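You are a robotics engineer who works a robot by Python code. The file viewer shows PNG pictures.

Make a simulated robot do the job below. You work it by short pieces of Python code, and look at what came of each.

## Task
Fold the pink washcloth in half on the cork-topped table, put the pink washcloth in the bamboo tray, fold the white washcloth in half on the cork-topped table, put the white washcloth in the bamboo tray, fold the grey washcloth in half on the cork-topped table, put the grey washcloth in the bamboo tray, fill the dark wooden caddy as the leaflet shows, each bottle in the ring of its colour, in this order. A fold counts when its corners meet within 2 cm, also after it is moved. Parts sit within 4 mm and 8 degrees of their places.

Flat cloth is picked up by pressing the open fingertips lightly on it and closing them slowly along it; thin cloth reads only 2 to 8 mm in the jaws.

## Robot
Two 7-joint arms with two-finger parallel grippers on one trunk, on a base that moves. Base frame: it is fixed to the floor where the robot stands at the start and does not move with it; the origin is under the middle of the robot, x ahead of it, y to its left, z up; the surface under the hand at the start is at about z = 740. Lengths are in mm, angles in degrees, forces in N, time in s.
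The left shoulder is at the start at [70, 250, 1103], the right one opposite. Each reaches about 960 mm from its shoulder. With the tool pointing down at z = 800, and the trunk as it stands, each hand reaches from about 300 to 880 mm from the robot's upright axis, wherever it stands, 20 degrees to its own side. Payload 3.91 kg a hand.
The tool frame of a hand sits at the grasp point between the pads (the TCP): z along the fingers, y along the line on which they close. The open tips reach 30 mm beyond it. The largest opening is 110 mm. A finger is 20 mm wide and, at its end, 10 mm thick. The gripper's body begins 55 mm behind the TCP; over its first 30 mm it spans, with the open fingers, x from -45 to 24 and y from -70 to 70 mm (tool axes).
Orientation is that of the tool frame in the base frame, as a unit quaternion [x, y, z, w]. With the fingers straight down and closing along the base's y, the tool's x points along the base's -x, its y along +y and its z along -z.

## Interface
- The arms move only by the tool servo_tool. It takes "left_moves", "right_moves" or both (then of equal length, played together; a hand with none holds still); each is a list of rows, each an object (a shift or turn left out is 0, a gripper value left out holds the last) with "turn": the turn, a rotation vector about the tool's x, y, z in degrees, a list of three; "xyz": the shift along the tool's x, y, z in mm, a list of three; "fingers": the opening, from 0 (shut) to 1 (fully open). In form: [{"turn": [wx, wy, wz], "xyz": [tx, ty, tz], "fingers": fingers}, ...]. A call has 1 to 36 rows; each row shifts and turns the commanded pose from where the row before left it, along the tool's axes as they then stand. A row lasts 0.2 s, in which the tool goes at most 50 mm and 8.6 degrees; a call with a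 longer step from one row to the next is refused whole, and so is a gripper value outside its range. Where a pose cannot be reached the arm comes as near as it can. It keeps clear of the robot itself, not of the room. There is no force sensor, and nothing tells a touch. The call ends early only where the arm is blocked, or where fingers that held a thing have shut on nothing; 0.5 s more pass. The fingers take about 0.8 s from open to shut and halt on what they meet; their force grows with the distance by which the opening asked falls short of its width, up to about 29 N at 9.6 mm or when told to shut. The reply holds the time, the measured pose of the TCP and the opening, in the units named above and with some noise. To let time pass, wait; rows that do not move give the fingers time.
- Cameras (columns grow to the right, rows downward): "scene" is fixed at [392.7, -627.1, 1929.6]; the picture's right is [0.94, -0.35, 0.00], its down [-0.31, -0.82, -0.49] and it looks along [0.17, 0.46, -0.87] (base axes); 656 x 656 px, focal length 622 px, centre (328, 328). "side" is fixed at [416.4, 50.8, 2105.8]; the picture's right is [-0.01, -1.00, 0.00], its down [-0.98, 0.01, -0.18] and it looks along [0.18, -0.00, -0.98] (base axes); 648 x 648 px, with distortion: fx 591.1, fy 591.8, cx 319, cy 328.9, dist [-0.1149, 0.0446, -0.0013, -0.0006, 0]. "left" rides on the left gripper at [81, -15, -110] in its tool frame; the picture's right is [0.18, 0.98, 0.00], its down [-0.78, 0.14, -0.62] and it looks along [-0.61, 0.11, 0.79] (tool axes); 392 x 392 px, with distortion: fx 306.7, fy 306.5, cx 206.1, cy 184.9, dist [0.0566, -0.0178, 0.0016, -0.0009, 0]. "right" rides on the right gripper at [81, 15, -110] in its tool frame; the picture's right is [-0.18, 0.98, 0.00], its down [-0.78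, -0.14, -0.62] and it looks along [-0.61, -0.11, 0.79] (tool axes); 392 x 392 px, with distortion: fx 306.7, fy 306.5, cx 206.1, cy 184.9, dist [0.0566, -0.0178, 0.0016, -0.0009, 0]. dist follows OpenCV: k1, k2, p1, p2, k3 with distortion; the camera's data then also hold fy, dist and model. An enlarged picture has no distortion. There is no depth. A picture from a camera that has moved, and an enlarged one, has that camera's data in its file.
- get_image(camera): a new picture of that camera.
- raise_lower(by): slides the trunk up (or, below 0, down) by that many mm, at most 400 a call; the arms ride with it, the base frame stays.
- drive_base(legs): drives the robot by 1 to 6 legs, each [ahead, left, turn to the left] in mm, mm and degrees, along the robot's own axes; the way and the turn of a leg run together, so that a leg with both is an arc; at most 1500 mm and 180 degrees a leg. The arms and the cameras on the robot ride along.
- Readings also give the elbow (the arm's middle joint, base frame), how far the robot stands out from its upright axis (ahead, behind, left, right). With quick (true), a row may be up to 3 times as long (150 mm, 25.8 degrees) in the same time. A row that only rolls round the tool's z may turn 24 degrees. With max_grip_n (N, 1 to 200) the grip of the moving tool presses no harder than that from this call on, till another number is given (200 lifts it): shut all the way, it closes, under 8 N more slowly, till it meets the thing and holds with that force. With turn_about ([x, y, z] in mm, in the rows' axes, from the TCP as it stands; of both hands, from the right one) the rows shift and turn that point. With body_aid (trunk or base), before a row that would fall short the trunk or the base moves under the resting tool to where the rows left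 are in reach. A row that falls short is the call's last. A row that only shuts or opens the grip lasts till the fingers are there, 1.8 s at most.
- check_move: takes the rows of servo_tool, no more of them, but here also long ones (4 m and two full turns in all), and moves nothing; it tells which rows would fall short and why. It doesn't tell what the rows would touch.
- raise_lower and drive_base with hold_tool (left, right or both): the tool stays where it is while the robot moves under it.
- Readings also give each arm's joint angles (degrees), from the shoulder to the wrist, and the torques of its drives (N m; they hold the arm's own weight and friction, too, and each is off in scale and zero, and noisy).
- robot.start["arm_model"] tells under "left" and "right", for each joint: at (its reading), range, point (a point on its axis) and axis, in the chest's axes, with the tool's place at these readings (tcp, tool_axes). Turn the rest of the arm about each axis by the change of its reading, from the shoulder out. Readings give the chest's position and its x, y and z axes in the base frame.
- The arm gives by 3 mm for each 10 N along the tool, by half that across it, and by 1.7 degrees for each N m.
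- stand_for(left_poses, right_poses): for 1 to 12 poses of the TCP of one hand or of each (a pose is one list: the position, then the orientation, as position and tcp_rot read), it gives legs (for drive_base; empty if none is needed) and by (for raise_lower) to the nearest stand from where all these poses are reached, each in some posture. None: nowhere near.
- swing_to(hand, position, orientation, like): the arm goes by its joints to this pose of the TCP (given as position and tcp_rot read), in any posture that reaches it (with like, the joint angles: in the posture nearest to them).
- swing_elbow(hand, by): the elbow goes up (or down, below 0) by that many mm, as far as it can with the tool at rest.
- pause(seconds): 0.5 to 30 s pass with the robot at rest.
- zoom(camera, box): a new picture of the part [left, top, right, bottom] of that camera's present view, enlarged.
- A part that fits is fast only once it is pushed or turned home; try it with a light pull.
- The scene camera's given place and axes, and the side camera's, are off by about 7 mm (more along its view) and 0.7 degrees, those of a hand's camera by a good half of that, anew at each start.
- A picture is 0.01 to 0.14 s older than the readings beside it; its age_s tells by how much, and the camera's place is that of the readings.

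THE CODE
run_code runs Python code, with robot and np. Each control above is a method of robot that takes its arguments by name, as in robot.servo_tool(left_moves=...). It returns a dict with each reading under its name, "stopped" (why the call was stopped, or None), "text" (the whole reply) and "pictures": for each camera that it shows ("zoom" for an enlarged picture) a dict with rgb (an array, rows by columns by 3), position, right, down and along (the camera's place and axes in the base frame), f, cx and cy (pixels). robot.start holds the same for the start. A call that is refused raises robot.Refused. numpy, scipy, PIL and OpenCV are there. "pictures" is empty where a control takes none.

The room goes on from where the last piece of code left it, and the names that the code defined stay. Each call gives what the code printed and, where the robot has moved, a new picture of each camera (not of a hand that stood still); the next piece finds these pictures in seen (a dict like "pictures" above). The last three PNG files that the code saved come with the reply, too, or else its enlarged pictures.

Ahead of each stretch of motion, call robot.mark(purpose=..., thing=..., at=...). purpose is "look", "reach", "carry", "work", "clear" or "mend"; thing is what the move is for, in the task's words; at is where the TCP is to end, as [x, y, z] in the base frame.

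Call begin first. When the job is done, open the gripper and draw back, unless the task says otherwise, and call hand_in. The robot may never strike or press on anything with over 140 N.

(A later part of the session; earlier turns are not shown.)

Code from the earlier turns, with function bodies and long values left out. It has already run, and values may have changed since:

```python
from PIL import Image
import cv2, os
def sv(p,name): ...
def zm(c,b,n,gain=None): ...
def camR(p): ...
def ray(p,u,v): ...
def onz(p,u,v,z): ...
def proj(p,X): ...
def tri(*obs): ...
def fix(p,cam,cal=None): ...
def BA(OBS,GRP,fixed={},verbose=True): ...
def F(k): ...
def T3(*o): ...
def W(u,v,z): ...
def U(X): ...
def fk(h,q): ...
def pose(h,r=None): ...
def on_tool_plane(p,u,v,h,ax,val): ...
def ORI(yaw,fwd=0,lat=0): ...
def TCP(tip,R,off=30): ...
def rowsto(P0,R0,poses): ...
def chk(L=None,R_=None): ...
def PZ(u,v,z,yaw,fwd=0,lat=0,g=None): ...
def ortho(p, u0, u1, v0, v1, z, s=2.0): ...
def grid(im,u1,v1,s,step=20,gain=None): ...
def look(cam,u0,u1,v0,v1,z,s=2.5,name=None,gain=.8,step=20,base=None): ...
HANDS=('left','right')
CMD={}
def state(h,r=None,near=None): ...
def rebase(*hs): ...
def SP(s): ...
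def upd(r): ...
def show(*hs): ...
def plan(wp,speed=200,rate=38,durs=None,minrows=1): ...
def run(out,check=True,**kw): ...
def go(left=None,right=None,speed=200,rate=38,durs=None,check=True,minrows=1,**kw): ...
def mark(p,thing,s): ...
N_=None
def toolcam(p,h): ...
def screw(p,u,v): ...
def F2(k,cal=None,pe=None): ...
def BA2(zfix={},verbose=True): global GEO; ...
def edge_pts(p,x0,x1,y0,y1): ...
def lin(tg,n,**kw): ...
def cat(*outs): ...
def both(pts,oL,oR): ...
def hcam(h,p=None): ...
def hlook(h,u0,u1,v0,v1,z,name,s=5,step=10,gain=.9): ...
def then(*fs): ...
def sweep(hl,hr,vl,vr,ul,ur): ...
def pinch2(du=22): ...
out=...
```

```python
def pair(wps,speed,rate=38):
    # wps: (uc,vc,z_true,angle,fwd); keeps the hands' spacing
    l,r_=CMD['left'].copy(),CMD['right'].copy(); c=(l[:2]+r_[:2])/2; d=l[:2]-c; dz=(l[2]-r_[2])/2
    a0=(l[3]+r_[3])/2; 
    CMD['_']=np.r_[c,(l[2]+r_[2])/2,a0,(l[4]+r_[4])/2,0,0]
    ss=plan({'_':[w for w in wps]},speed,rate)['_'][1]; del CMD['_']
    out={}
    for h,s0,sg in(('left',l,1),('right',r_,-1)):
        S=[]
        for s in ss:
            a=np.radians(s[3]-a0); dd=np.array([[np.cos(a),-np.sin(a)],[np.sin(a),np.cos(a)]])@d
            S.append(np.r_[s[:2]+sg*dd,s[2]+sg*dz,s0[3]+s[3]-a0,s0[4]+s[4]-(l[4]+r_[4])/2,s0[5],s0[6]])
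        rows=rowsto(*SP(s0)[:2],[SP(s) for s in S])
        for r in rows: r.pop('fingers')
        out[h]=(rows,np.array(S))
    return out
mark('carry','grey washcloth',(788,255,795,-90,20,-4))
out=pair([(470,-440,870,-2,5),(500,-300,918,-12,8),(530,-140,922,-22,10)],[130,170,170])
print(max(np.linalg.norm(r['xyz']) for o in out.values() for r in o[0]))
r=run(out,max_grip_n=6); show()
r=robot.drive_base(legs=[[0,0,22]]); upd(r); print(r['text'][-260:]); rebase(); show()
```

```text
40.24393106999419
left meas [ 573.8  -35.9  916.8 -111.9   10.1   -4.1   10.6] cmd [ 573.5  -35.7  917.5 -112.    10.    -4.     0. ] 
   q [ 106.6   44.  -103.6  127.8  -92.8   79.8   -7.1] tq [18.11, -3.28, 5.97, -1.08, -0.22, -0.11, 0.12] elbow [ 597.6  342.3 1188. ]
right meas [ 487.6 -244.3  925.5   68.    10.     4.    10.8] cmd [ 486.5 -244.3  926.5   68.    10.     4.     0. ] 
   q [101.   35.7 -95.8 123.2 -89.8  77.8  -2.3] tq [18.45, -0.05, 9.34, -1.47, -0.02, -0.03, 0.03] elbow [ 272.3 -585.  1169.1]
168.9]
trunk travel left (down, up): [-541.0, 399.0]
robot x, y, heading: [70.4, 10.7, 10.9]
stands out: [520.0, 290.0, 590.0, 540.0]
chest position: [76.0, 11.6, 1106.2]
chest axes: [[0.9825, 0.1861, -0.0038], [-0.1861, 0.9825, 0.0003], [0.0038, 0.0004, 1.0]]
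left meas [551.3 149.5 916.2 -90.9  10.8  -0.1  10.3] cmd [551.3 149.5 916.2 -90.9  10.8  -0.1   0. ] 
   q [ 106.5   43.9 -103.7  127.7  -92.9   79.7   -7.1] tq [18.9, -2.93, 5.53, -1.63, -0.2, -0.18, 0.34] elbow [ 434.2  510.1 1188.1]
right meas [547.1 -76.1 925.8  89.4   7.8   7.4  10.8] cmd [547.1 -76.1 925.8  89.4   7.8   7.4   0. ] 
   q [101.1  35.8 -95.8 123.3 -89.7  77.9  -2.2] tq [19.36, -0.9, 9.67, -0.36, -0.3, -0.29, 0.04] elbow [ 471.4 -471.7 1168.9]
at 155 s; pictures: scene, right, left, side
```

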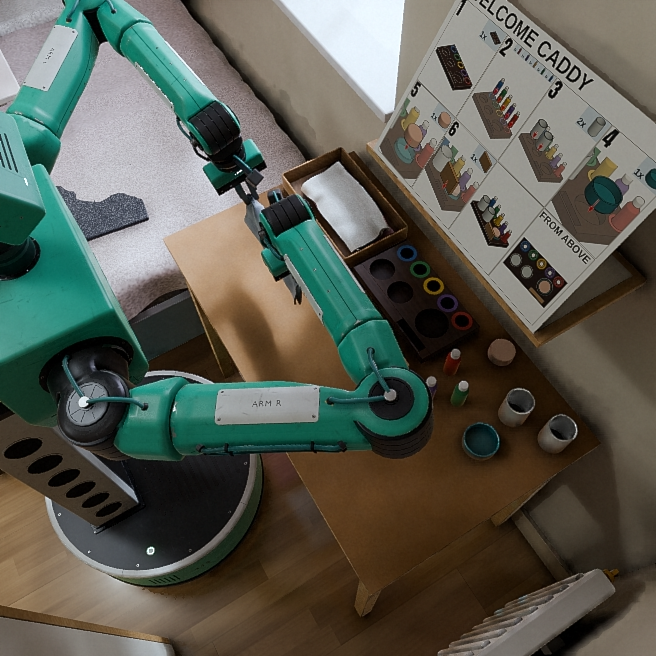

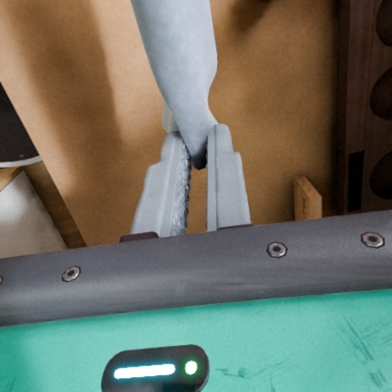

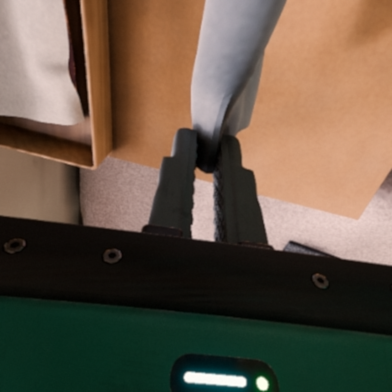

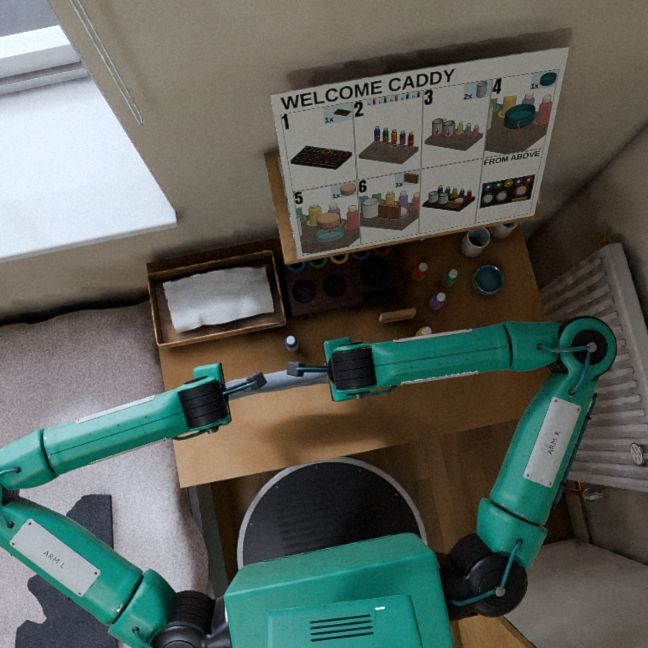

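```python
show('left','right')
print(CMD)
p,im=look('side',480,900,-150,340,765,2,'s0',1.0)
```

```text
left meas [551.3 149.5 916.2 -90.9  10.8  -0.1  10.3] cmd [551.3 149.5 916.2 -90.9  10.8  -0.1   0. ] 
   q [ 106.5   43.9 -103.7  127.7  -92.9   79.7   -7.1] tq [18.9, -2.93, 5.53, -1.63, -0.2, -0.18, 0.34] elbow [ 434.2  510.1 1188.1]
right meas [547.1 -76.1 925.8  89.4   7.8   7.4  10.8] cmd [547.1 -76.1 925.8  89.4   7.8   7.4   0. ] 
   q [101.1  35.8 -95.8 123.3 -89.7  77.9  -2.2] tq [19.36, -0.9, 9.67, -0.36, -0.3, -0.29, 0.04] elbow [ 471.4 -471.7 1168.9]
{'left': array([551.3, 149.5, 916.2, -90.9,  10.8,  -0.1,   0. ]), 'right': array([547.1, -76.1, 925.8,  89.4,   7.8,   7.4,   0. ])}
at 155 s; pictures: s0.png
```

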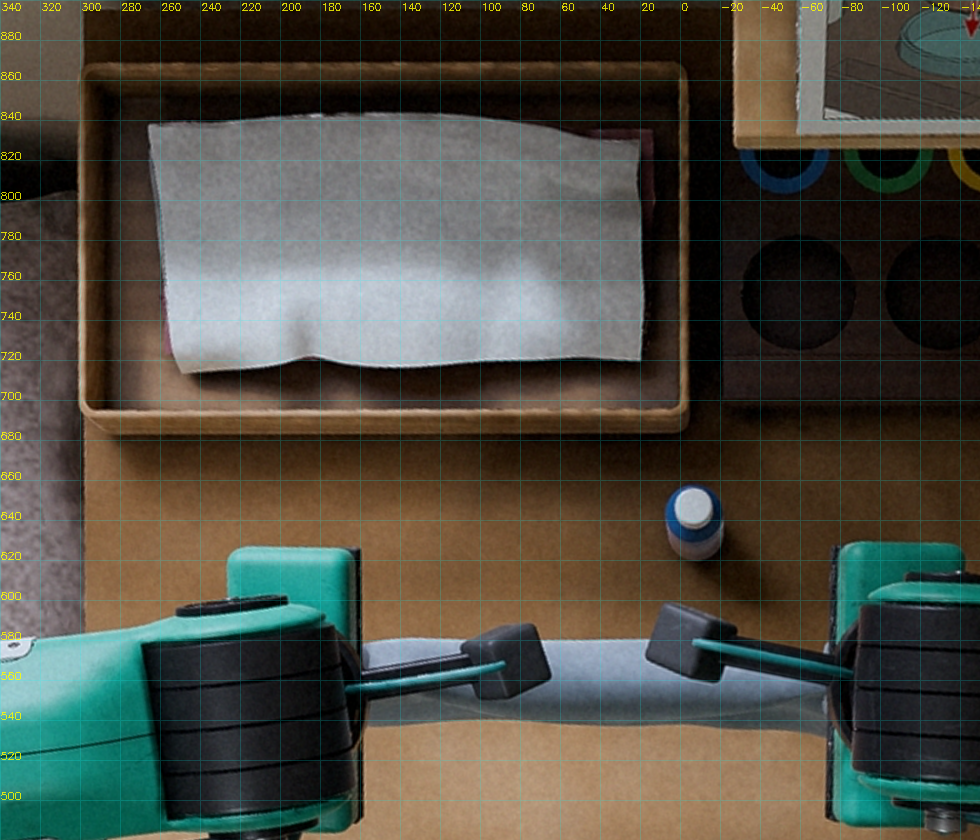

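```python
a=robot.get_image(camera='left')['pictures']['left']; b=robot.get_image(camera='right')['pictures']['right']
Image.fromarray(np.hstack([cv2.resize(np.asarray(a['rgb']),None,fx=2,fy=2),cv2.resize(np.asarray(b['rgb']),None,fx=2,fy=2)])).save('h.png')
sc=fix(robot.get_image(camera='scene')['pictures']['scene'],'scene')
q=proj(sc,[W(550,160,920),W(550,-90,920),W(520,160,820),W(520,-90,820),W(600,-90,820)]);print(q)
zm('scene',[170,170,370,370],'sc1',0.8)
Image.fromarray(np.asarray(sc['rgb'])).save('sc0.png')
```

```text
[[248.9 195.8]
 [307.6 280.4]
 [242.8 231.1]
 [297.3 313.3]
 [330.5 296.2]]
at 155 s; pictures: h.png, sc1.png, sc0.png
```

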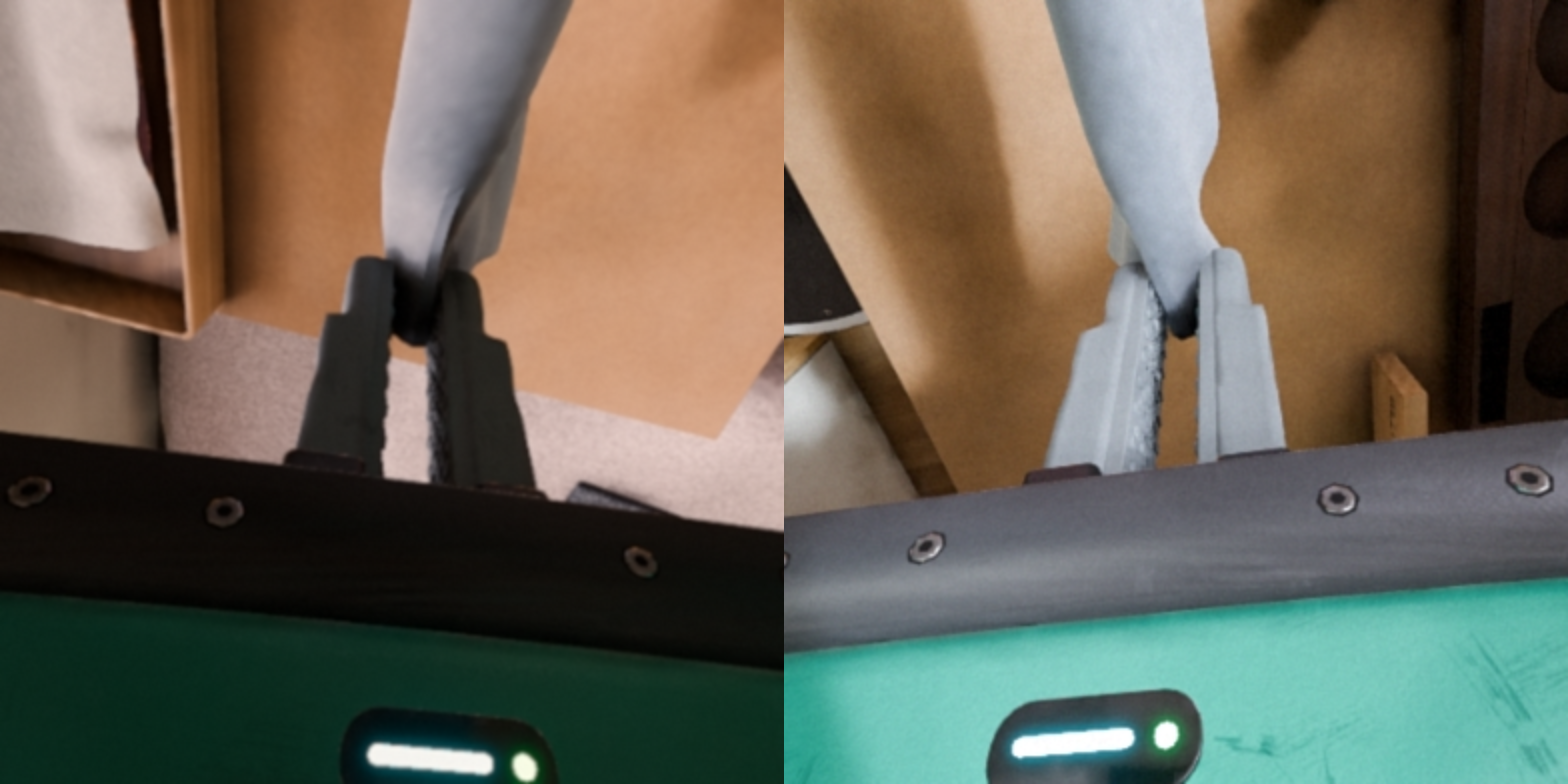

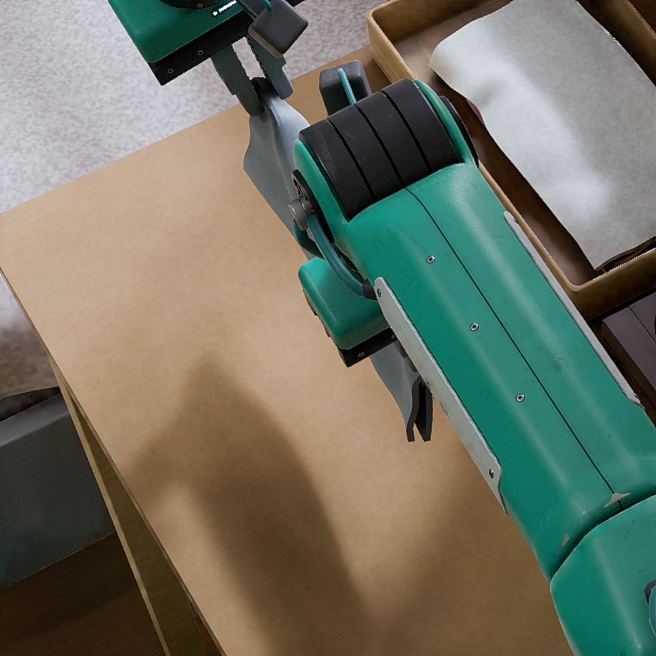

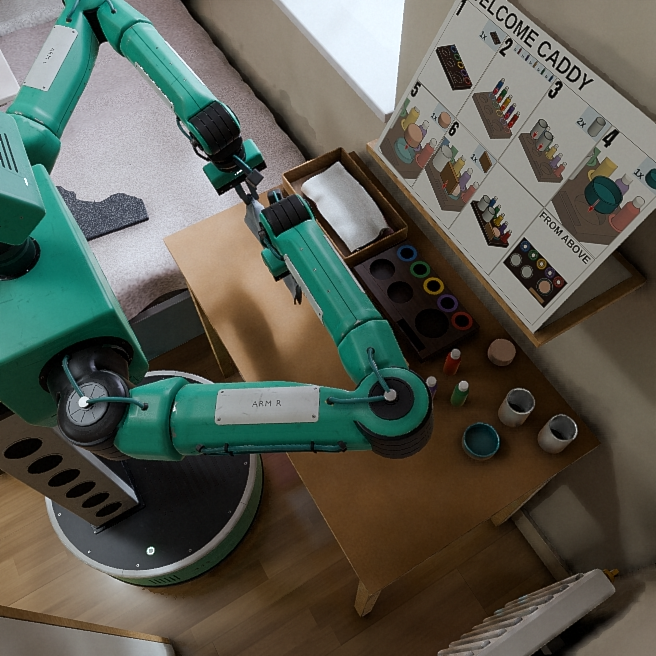

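```python
Lw=[(615,215,922,-90.9,16,-2,N_),(690,255,913,-90.9,21,-4,N_),(724,255,874,N_,21,N_,N_),(730,255,840,N_,20,N_,N_),(748,255,811,N_,20,N_,N_),(780,255,788,N_,20,N_,N_)]
Rw=[(614,-10.5,932,89.4,14,6,N_),(692,29.5,923,89.4,20,4,N_),(727,29.5,884,N_,20,N_,N_),(733,29.5,851,N_,20,N_,N_),(751,29.5,823,N_,20,N_,N_),(783,29.5,801,N_,20,N_,N_)]
mark('carry','grey washcloth',(780,255,788,-90.9,20,-4))
r=go(left=Lw,right=Rw,speed=[130,130,100,70,55,55])
show()
p,im=look('side',640,900,-60,340,775,2.5,'s0',1.0)
a=robot.get_image(camera='left')['pictures']['left']; b=robot.get_image(camera='right')['pictures']['right']
Image.fromarray(np.hstack([cv2.resize(np.asarray(a['rgb']),None,fx=2,fy=2),cv2.resize(np.asarray(b['rgb']),None,fx=2,fy=2)])).save('h.png')
zm('scene',[280,130,420,280],'sc1',0.8)
```

```text
left meas [780.2 255.2 787.7 -90.7  19.8  -4.3  10.1] cmd [780.  255.  788.  -90.9  20.   -4.    0. ] 
   q [  90.6   44.6 -107.    91.  -103.6   57.1  -39.2] tq [23.68, -2.5, 7.08, -0.44, -0.25, -0.54, 0.17] elbow [ 442.2  513.6 1103. ]
right meas [782.8  30.1 801.6  89.6  20.    4.   10.8] cmd [783.   29.5 801.   89.4  20.    4.    0. ] 
   q [  89.1   10.4 -103.2   76.7 -106.1   65.6  -18.3] tq [26.32, 0.43, 9.84, -0.42, -0.42, -0.16, 0.05] elbow [ 538.5 -307.4 1095. ]
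at 159 s; pictures: scene, right, left, side, s0.png, h.png, sc1.png
```

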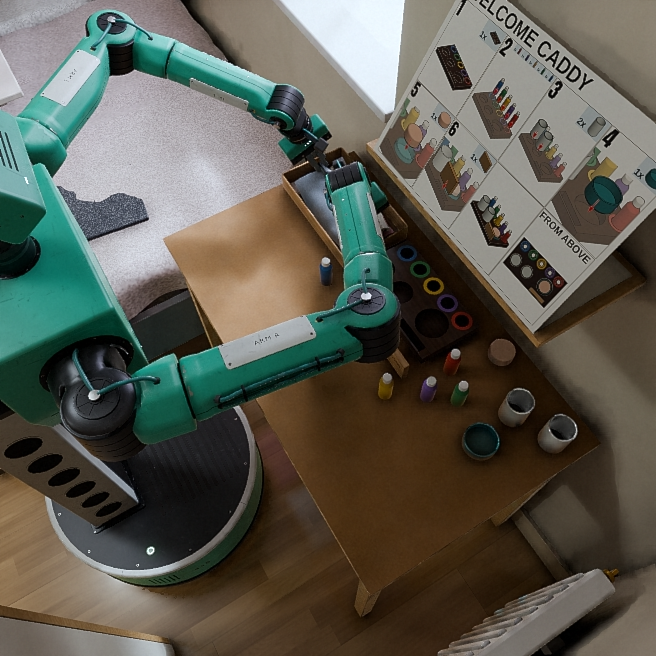

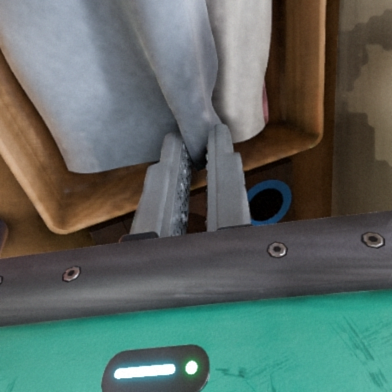

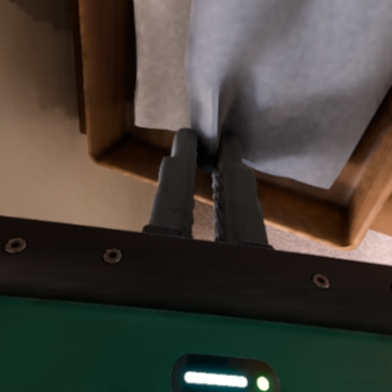

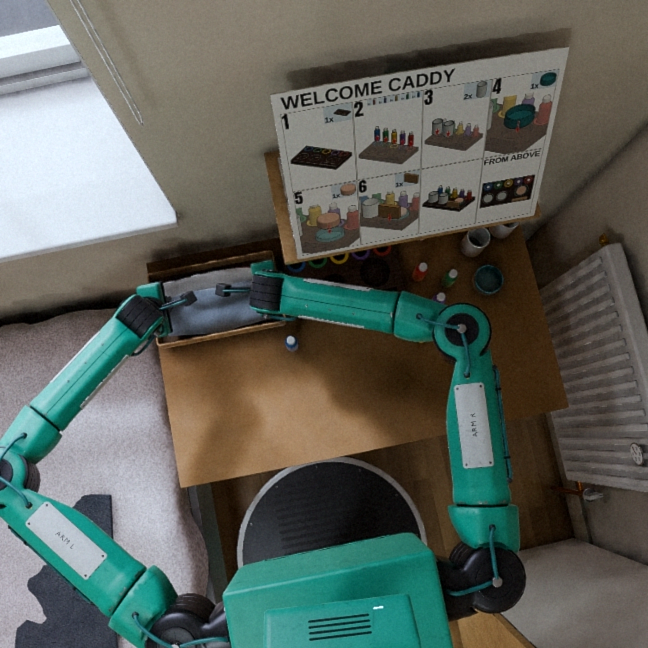

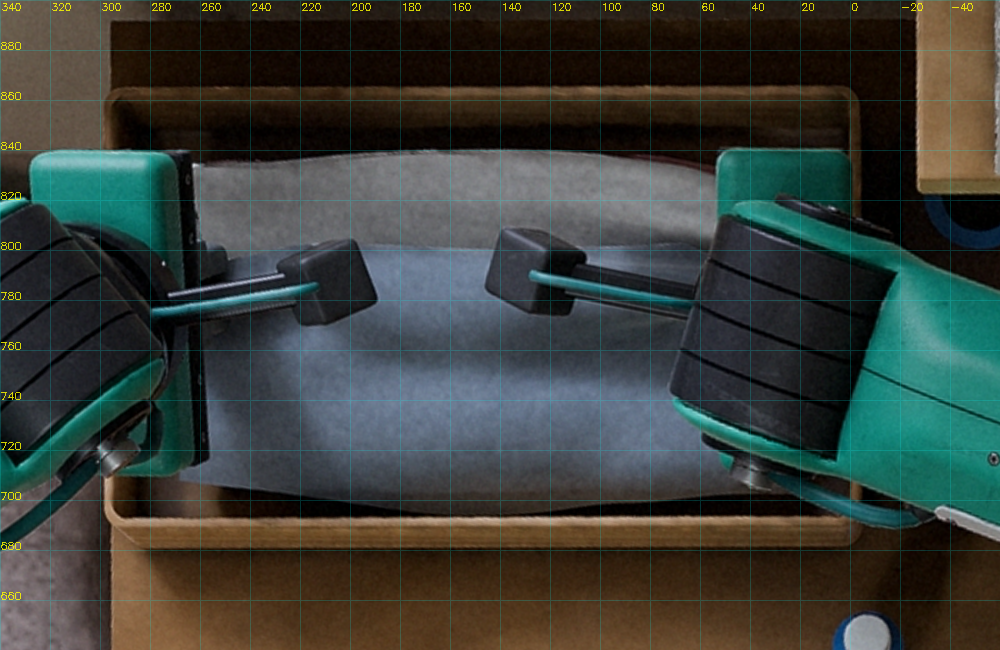

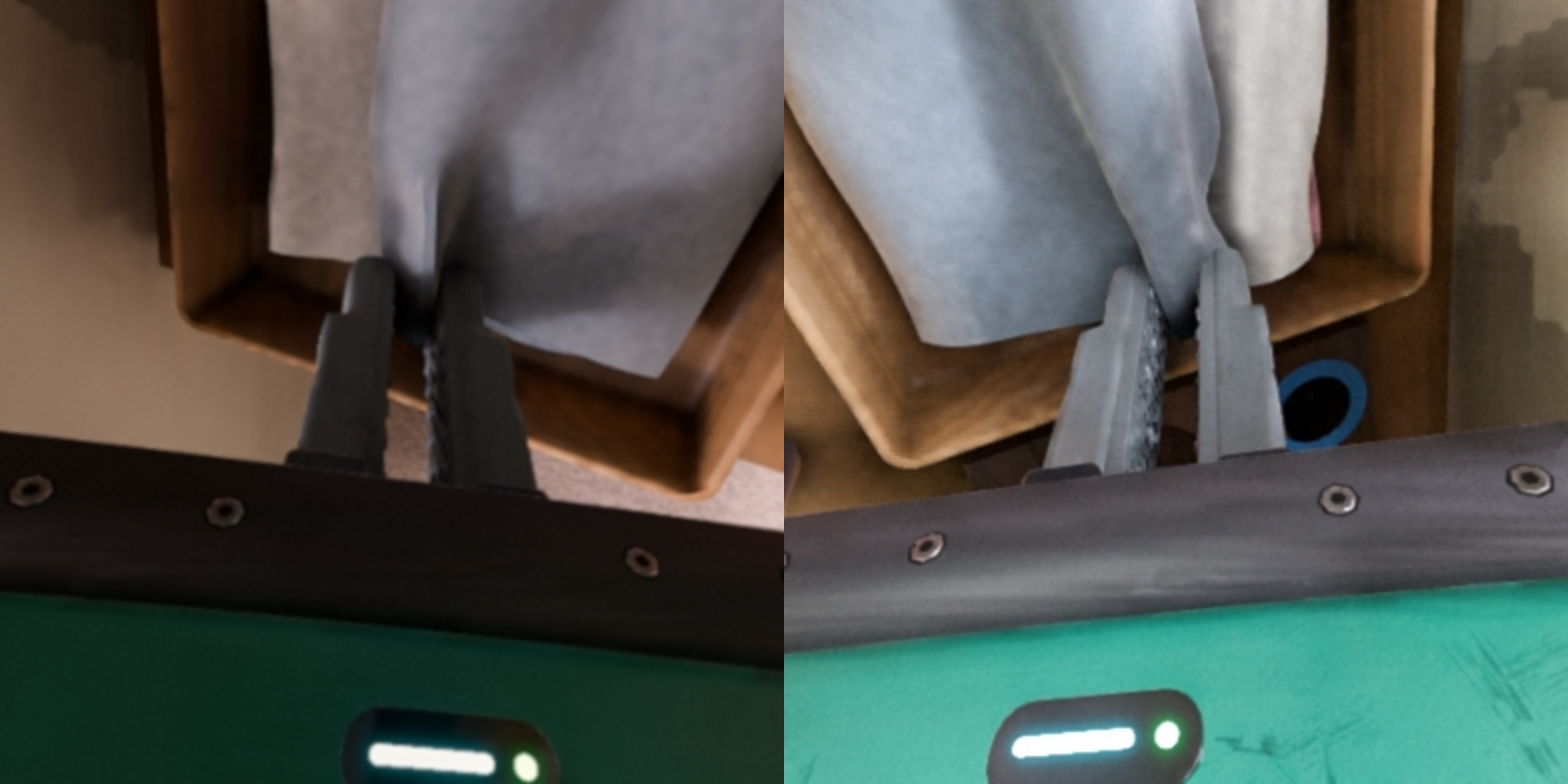

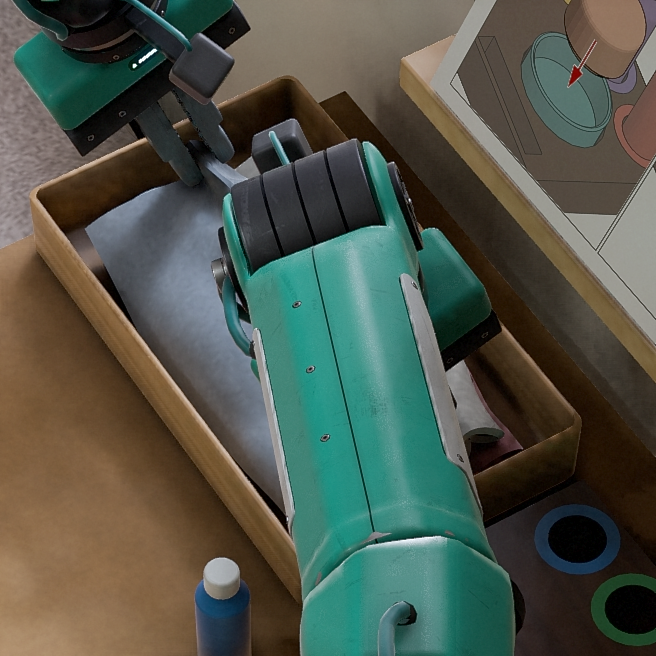

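```python
mark('carry','grey washcloth',(794,255,789,-90.9,20,-4))
go(left=[(794,N_,789,N_,N_,N_,N_)],right=[(797,N_,803,N_,N_,N_,N_)],speed=35)
a=robot.get_image(camera='left')['pictures']['left']; b=robot.get_image(camera='right')['pictures']['right']
Image.fromarray(np.hstack([cv2.resize(np.asarray(a['rgb']),None,fx=2,fy=2),cv2.resize(np.asarray(b['rgb']),None,fx=2,fy=2)])).save('h.png')
p,im=look('side',640,900,-60,340,775,2.5,'s0',1.0)
show()
```

```text
left meas [793.9 255.1 788.7 -90.7  19.8  -4.3  10.1] cmd [794.  255.  789.  -90.9  20.   -4.    0. ] 
   q [  90.9   43.1 -107.6   88.  -101.8   56.4  -41. ] tq [23.43, -1.19, 6.88, 0.31, -0.25, -0.64, 0.25] elbow [ 449.6  504.8 1105.9]
right meas [796.6  30.1 803.3  89.6  19.9   4.   10.8] cmd [797.   29.5 803.   89.4  20.    4.    0. ] 
   q [  88.8    9.5 -102.8   73.5 -105.2   65.3  -20.8] tq [25.53, -0.71, 9.84, -0.39, -0.45, -0.21, 0.15] elbow [ 538.8 -301.4 1093.9]
at 160 s; pictures: scene, right, left, side, h.png, s0.png
```

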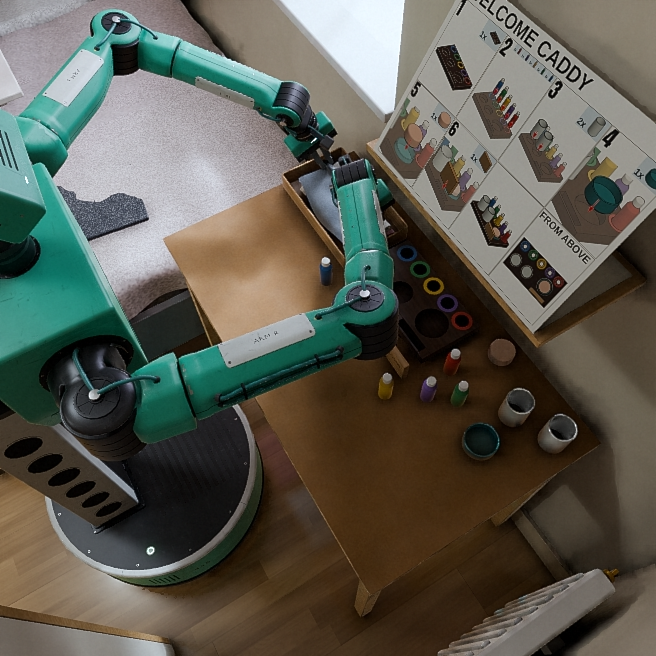

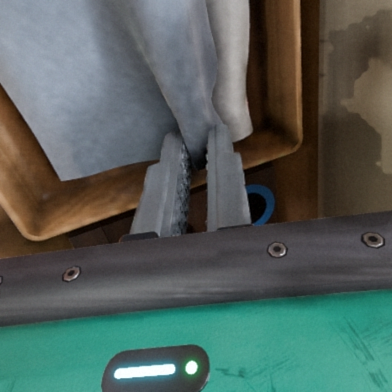

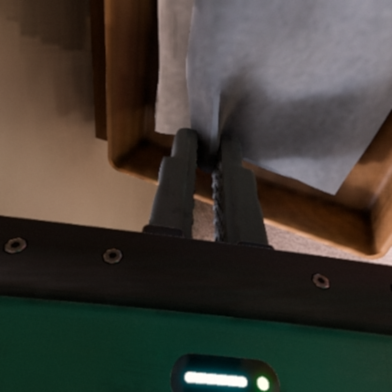

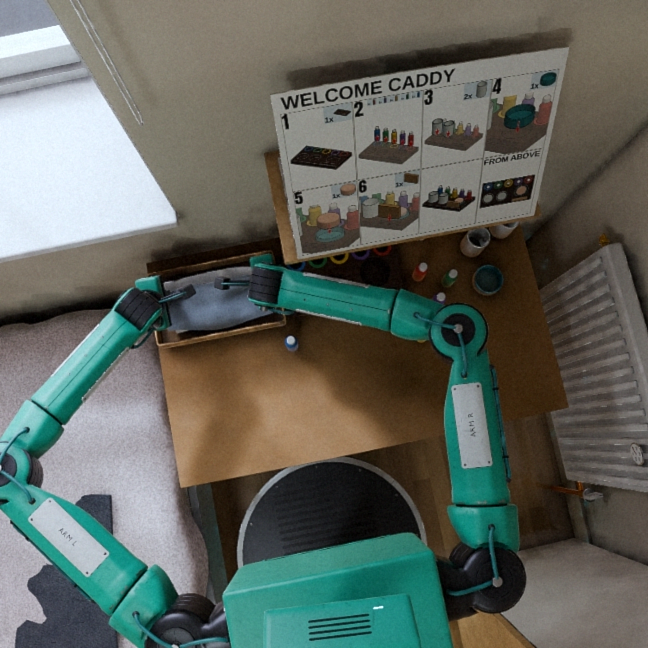

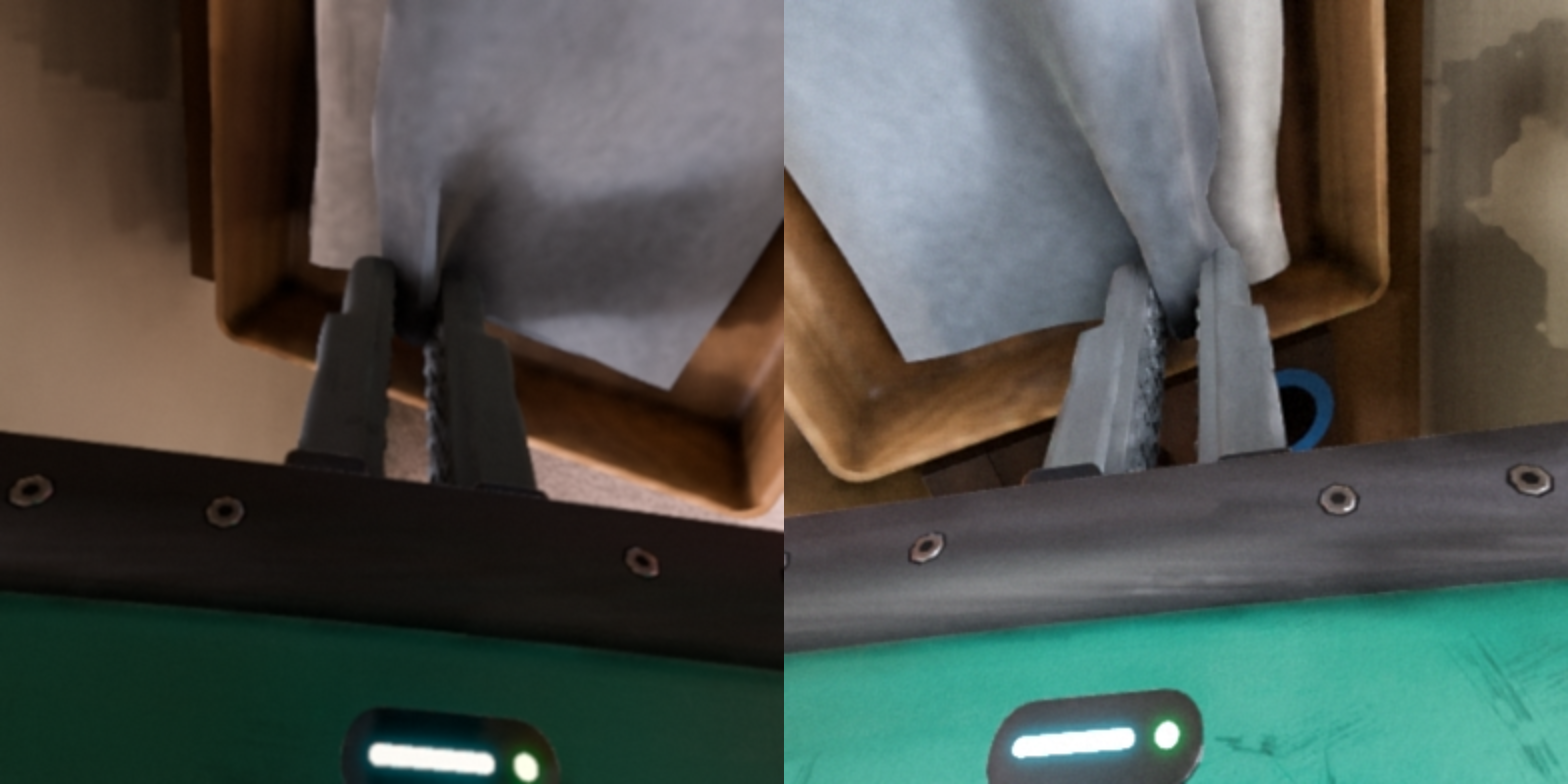

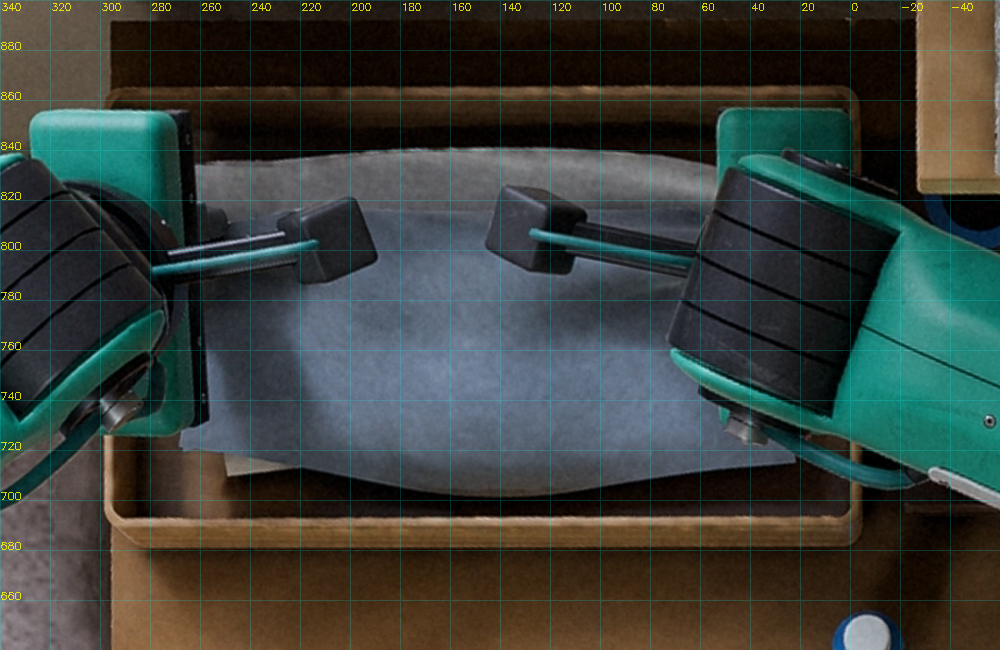

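```python
mark('clear','grey washcloth',(650,255,858,-90.9,18,-4))
o=then(lambda:lin({'left':(799,N_,793,N_,N_,N_,40),'right':(802,N_,807,N_,N_,N_,40)},2),
       lambda:lin({'left':(800,N_,795,N_,N_,N_,40),'right':(803,N_,809,N_,N_,N_,40)},1),
       lambda:plan({'left':[(792,N_,826,N_,22,N_,N_),(730,N_,850,N_,22,N_,N_),(650,N_,858,N_,18,N_,N_)],'right':[(795,N_,836,N_,22,N_,N_),(733,N_,860,N_,22,N_,N_),(653,N_,868,N_,18,N_,N_)]},speed=[70,150,170]))
run(o)
a=robot.get_image(camera='left')['pictures']['left']; b=robot.get_image(camera='right')['pictures']['right']
Image.fromarray(np.hstack([cv2.resize(np.asarray(a['rgb']),None,fx=2,fy=2),cv2.resize(np.asarray(b['rgb']),None,fx=2,fy=2)])).save('h.png')
p,im=look('side',660,890,-30,320,775,3,'s0',1.0)
zm('scene',[285,145,415,275],'sc1',0.8)
show()
```

```text
left meas [650.1 255.9 857.5 -90.6  17.8  -4.1  40.2] cmd [650.  255.  858.  -90.9  18.   -4.   40. ] 
   q [  99.5   57.3 -107.4  117.  -104.1   67.   -27.9] tq [18.67, -3.11, 7.17, -0.25, -0.11, -0.53, 0.12] elbow [ 375.   572.5 1137.1]
right meas [653.1  29.7 868.4  89.6  18.4   3.9  39.8] cmd [653.   29.5 868.   89.4  18.    4.   40. ] 
   q [  96.5   16.3 -101.2  102.6 -104.7   74.5   -0.8] tq [22.07, 0.43, 10.23, -0.28, -0.28, -0.06, 0.09] elbow [ 528.9 -347.2 1145. ]
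at 163 s; pictures: scene, right, left, side, h.png, s0.png, sc1.png
```

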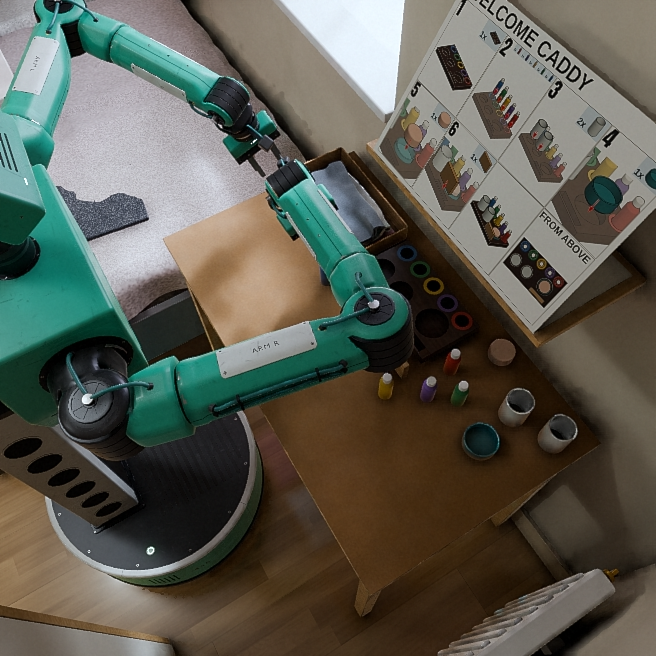

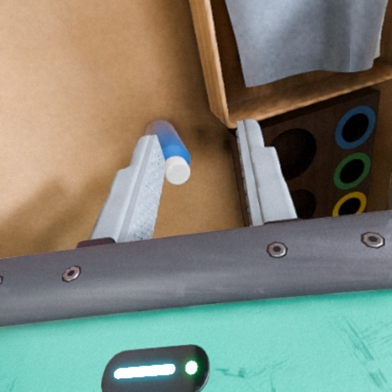

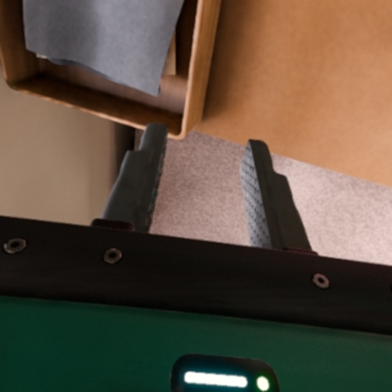

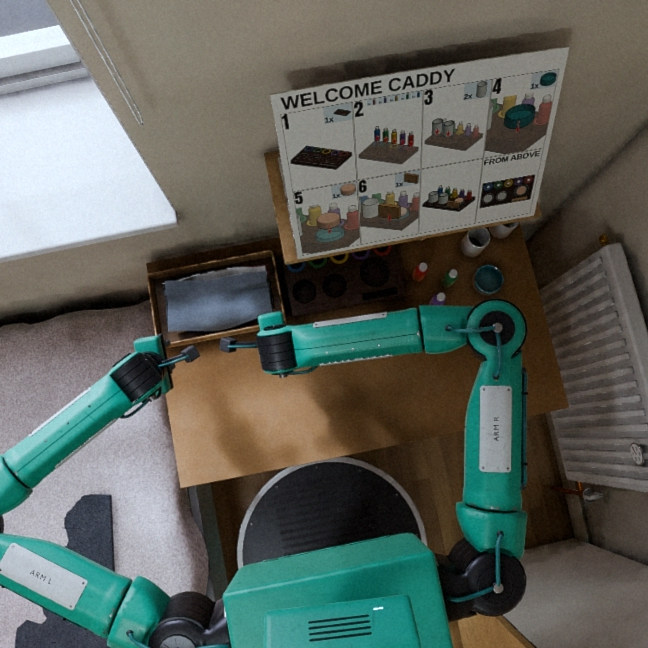

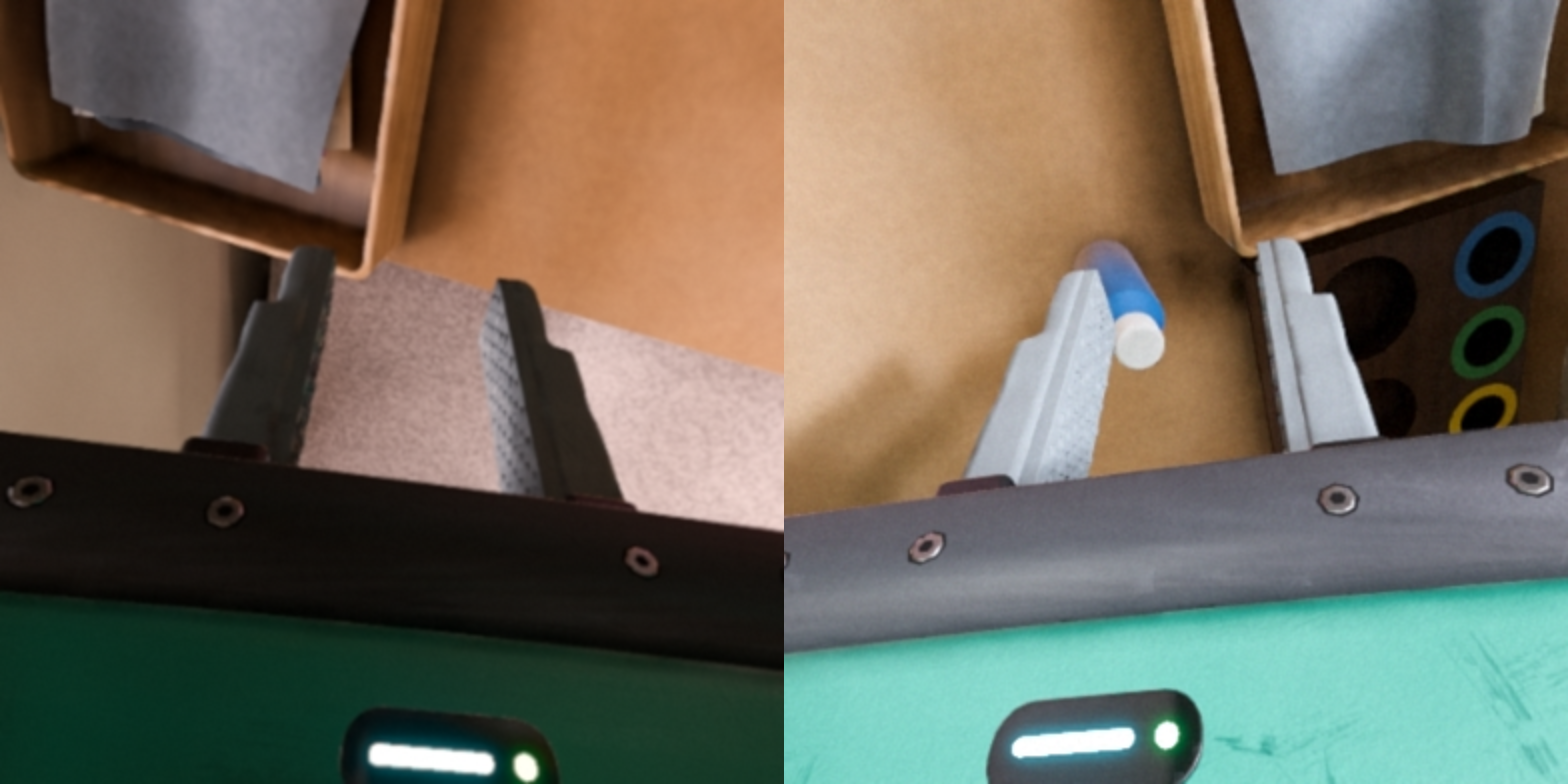

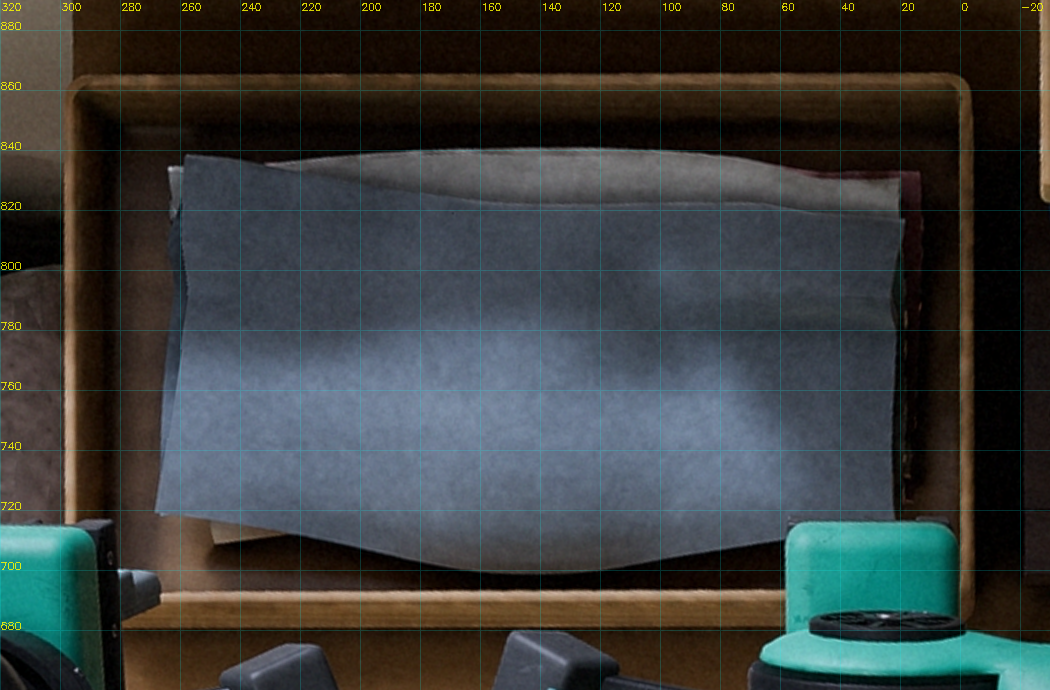

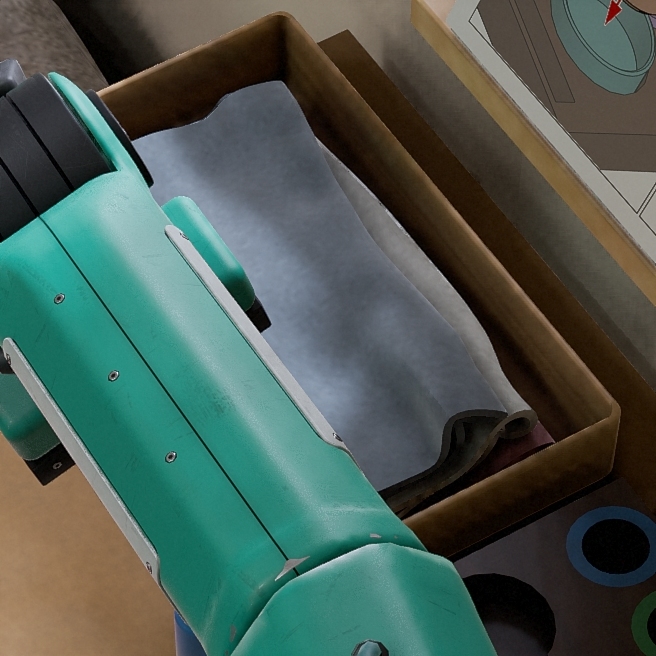

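```python
zm('left',[110,20,200,110],'a',0.7)
zm('right',[210,20,300,110],'b',0.7)
zm('scene',[345,210,405,270],'c',0.6)
```

```text
at 163 s; pictures: a.png, b.png, c.png
```

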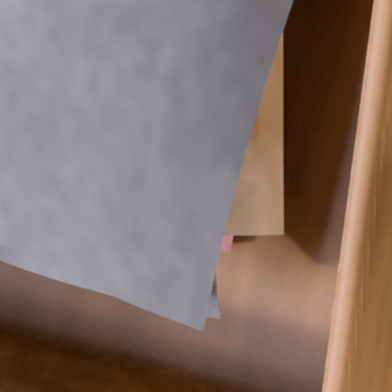

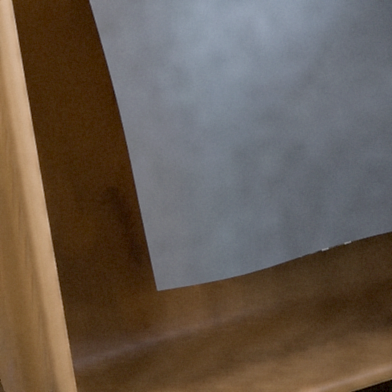

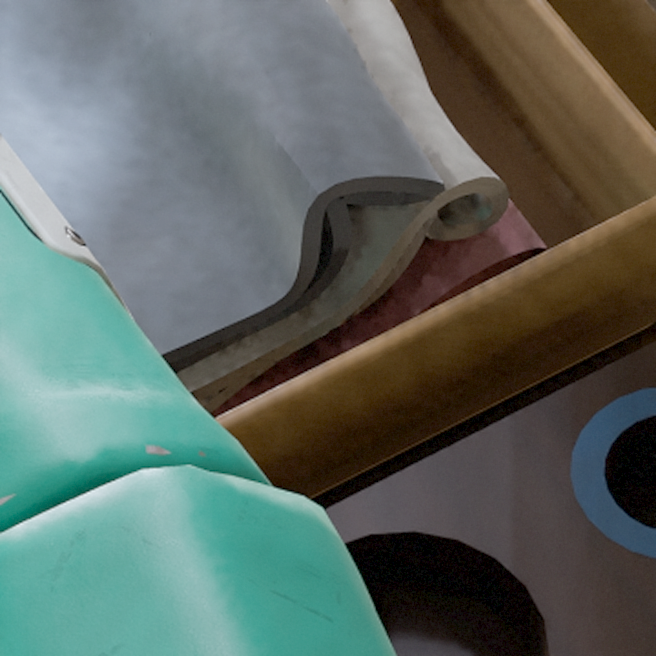

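```python
zm('side',[270,40,430,200],'a',0.9)
zm('side',[420,40,580,200],'b',0.9)
zm('side',[285,160,425,270],'c',0.9)
```

```text
at 163 s; pictures: a.png, b.png, c.png
```

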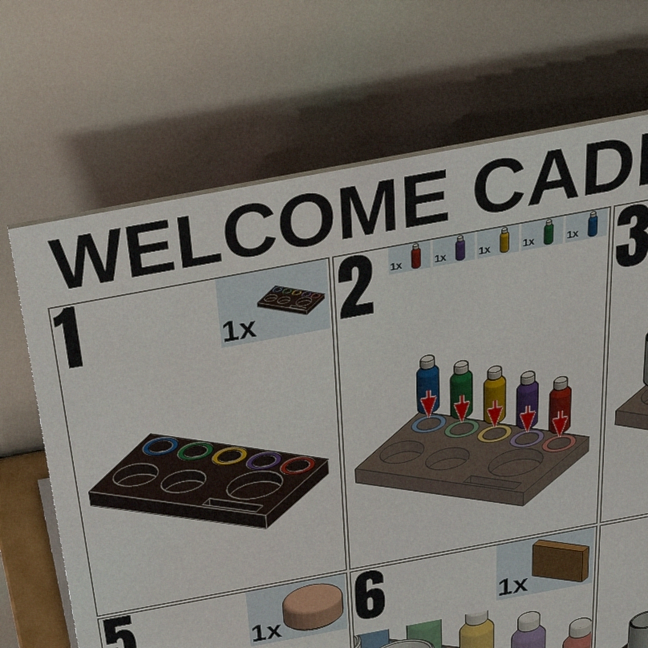

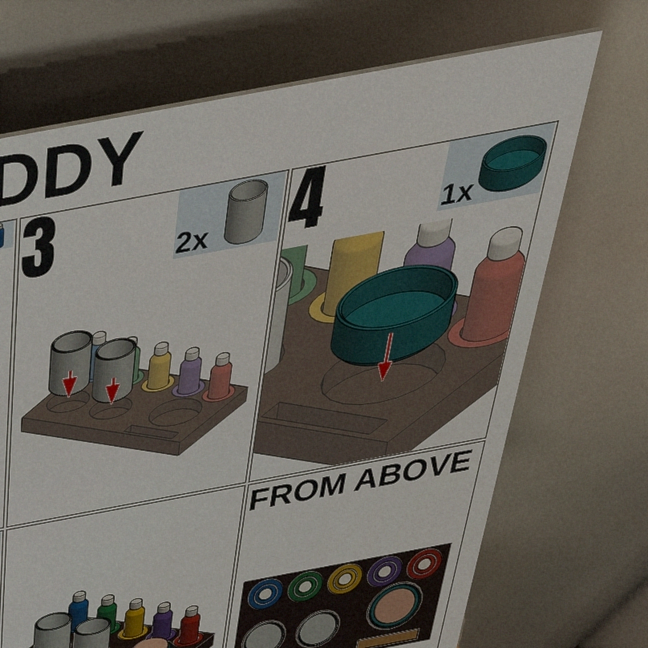

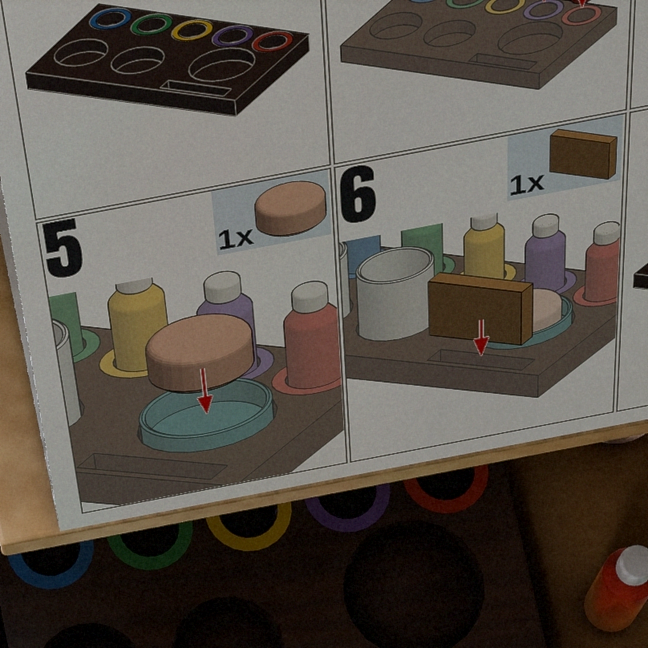

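```python
zm('side',[415,140,550,240],'a',0.9)
zm('scene',[450,330,590,470],'parts',0.7)
zm('scene',[370,290,490,410],'bott',0.7)
```

```text
at 163 s; pictures: a.png, parts.png, bott.png
```

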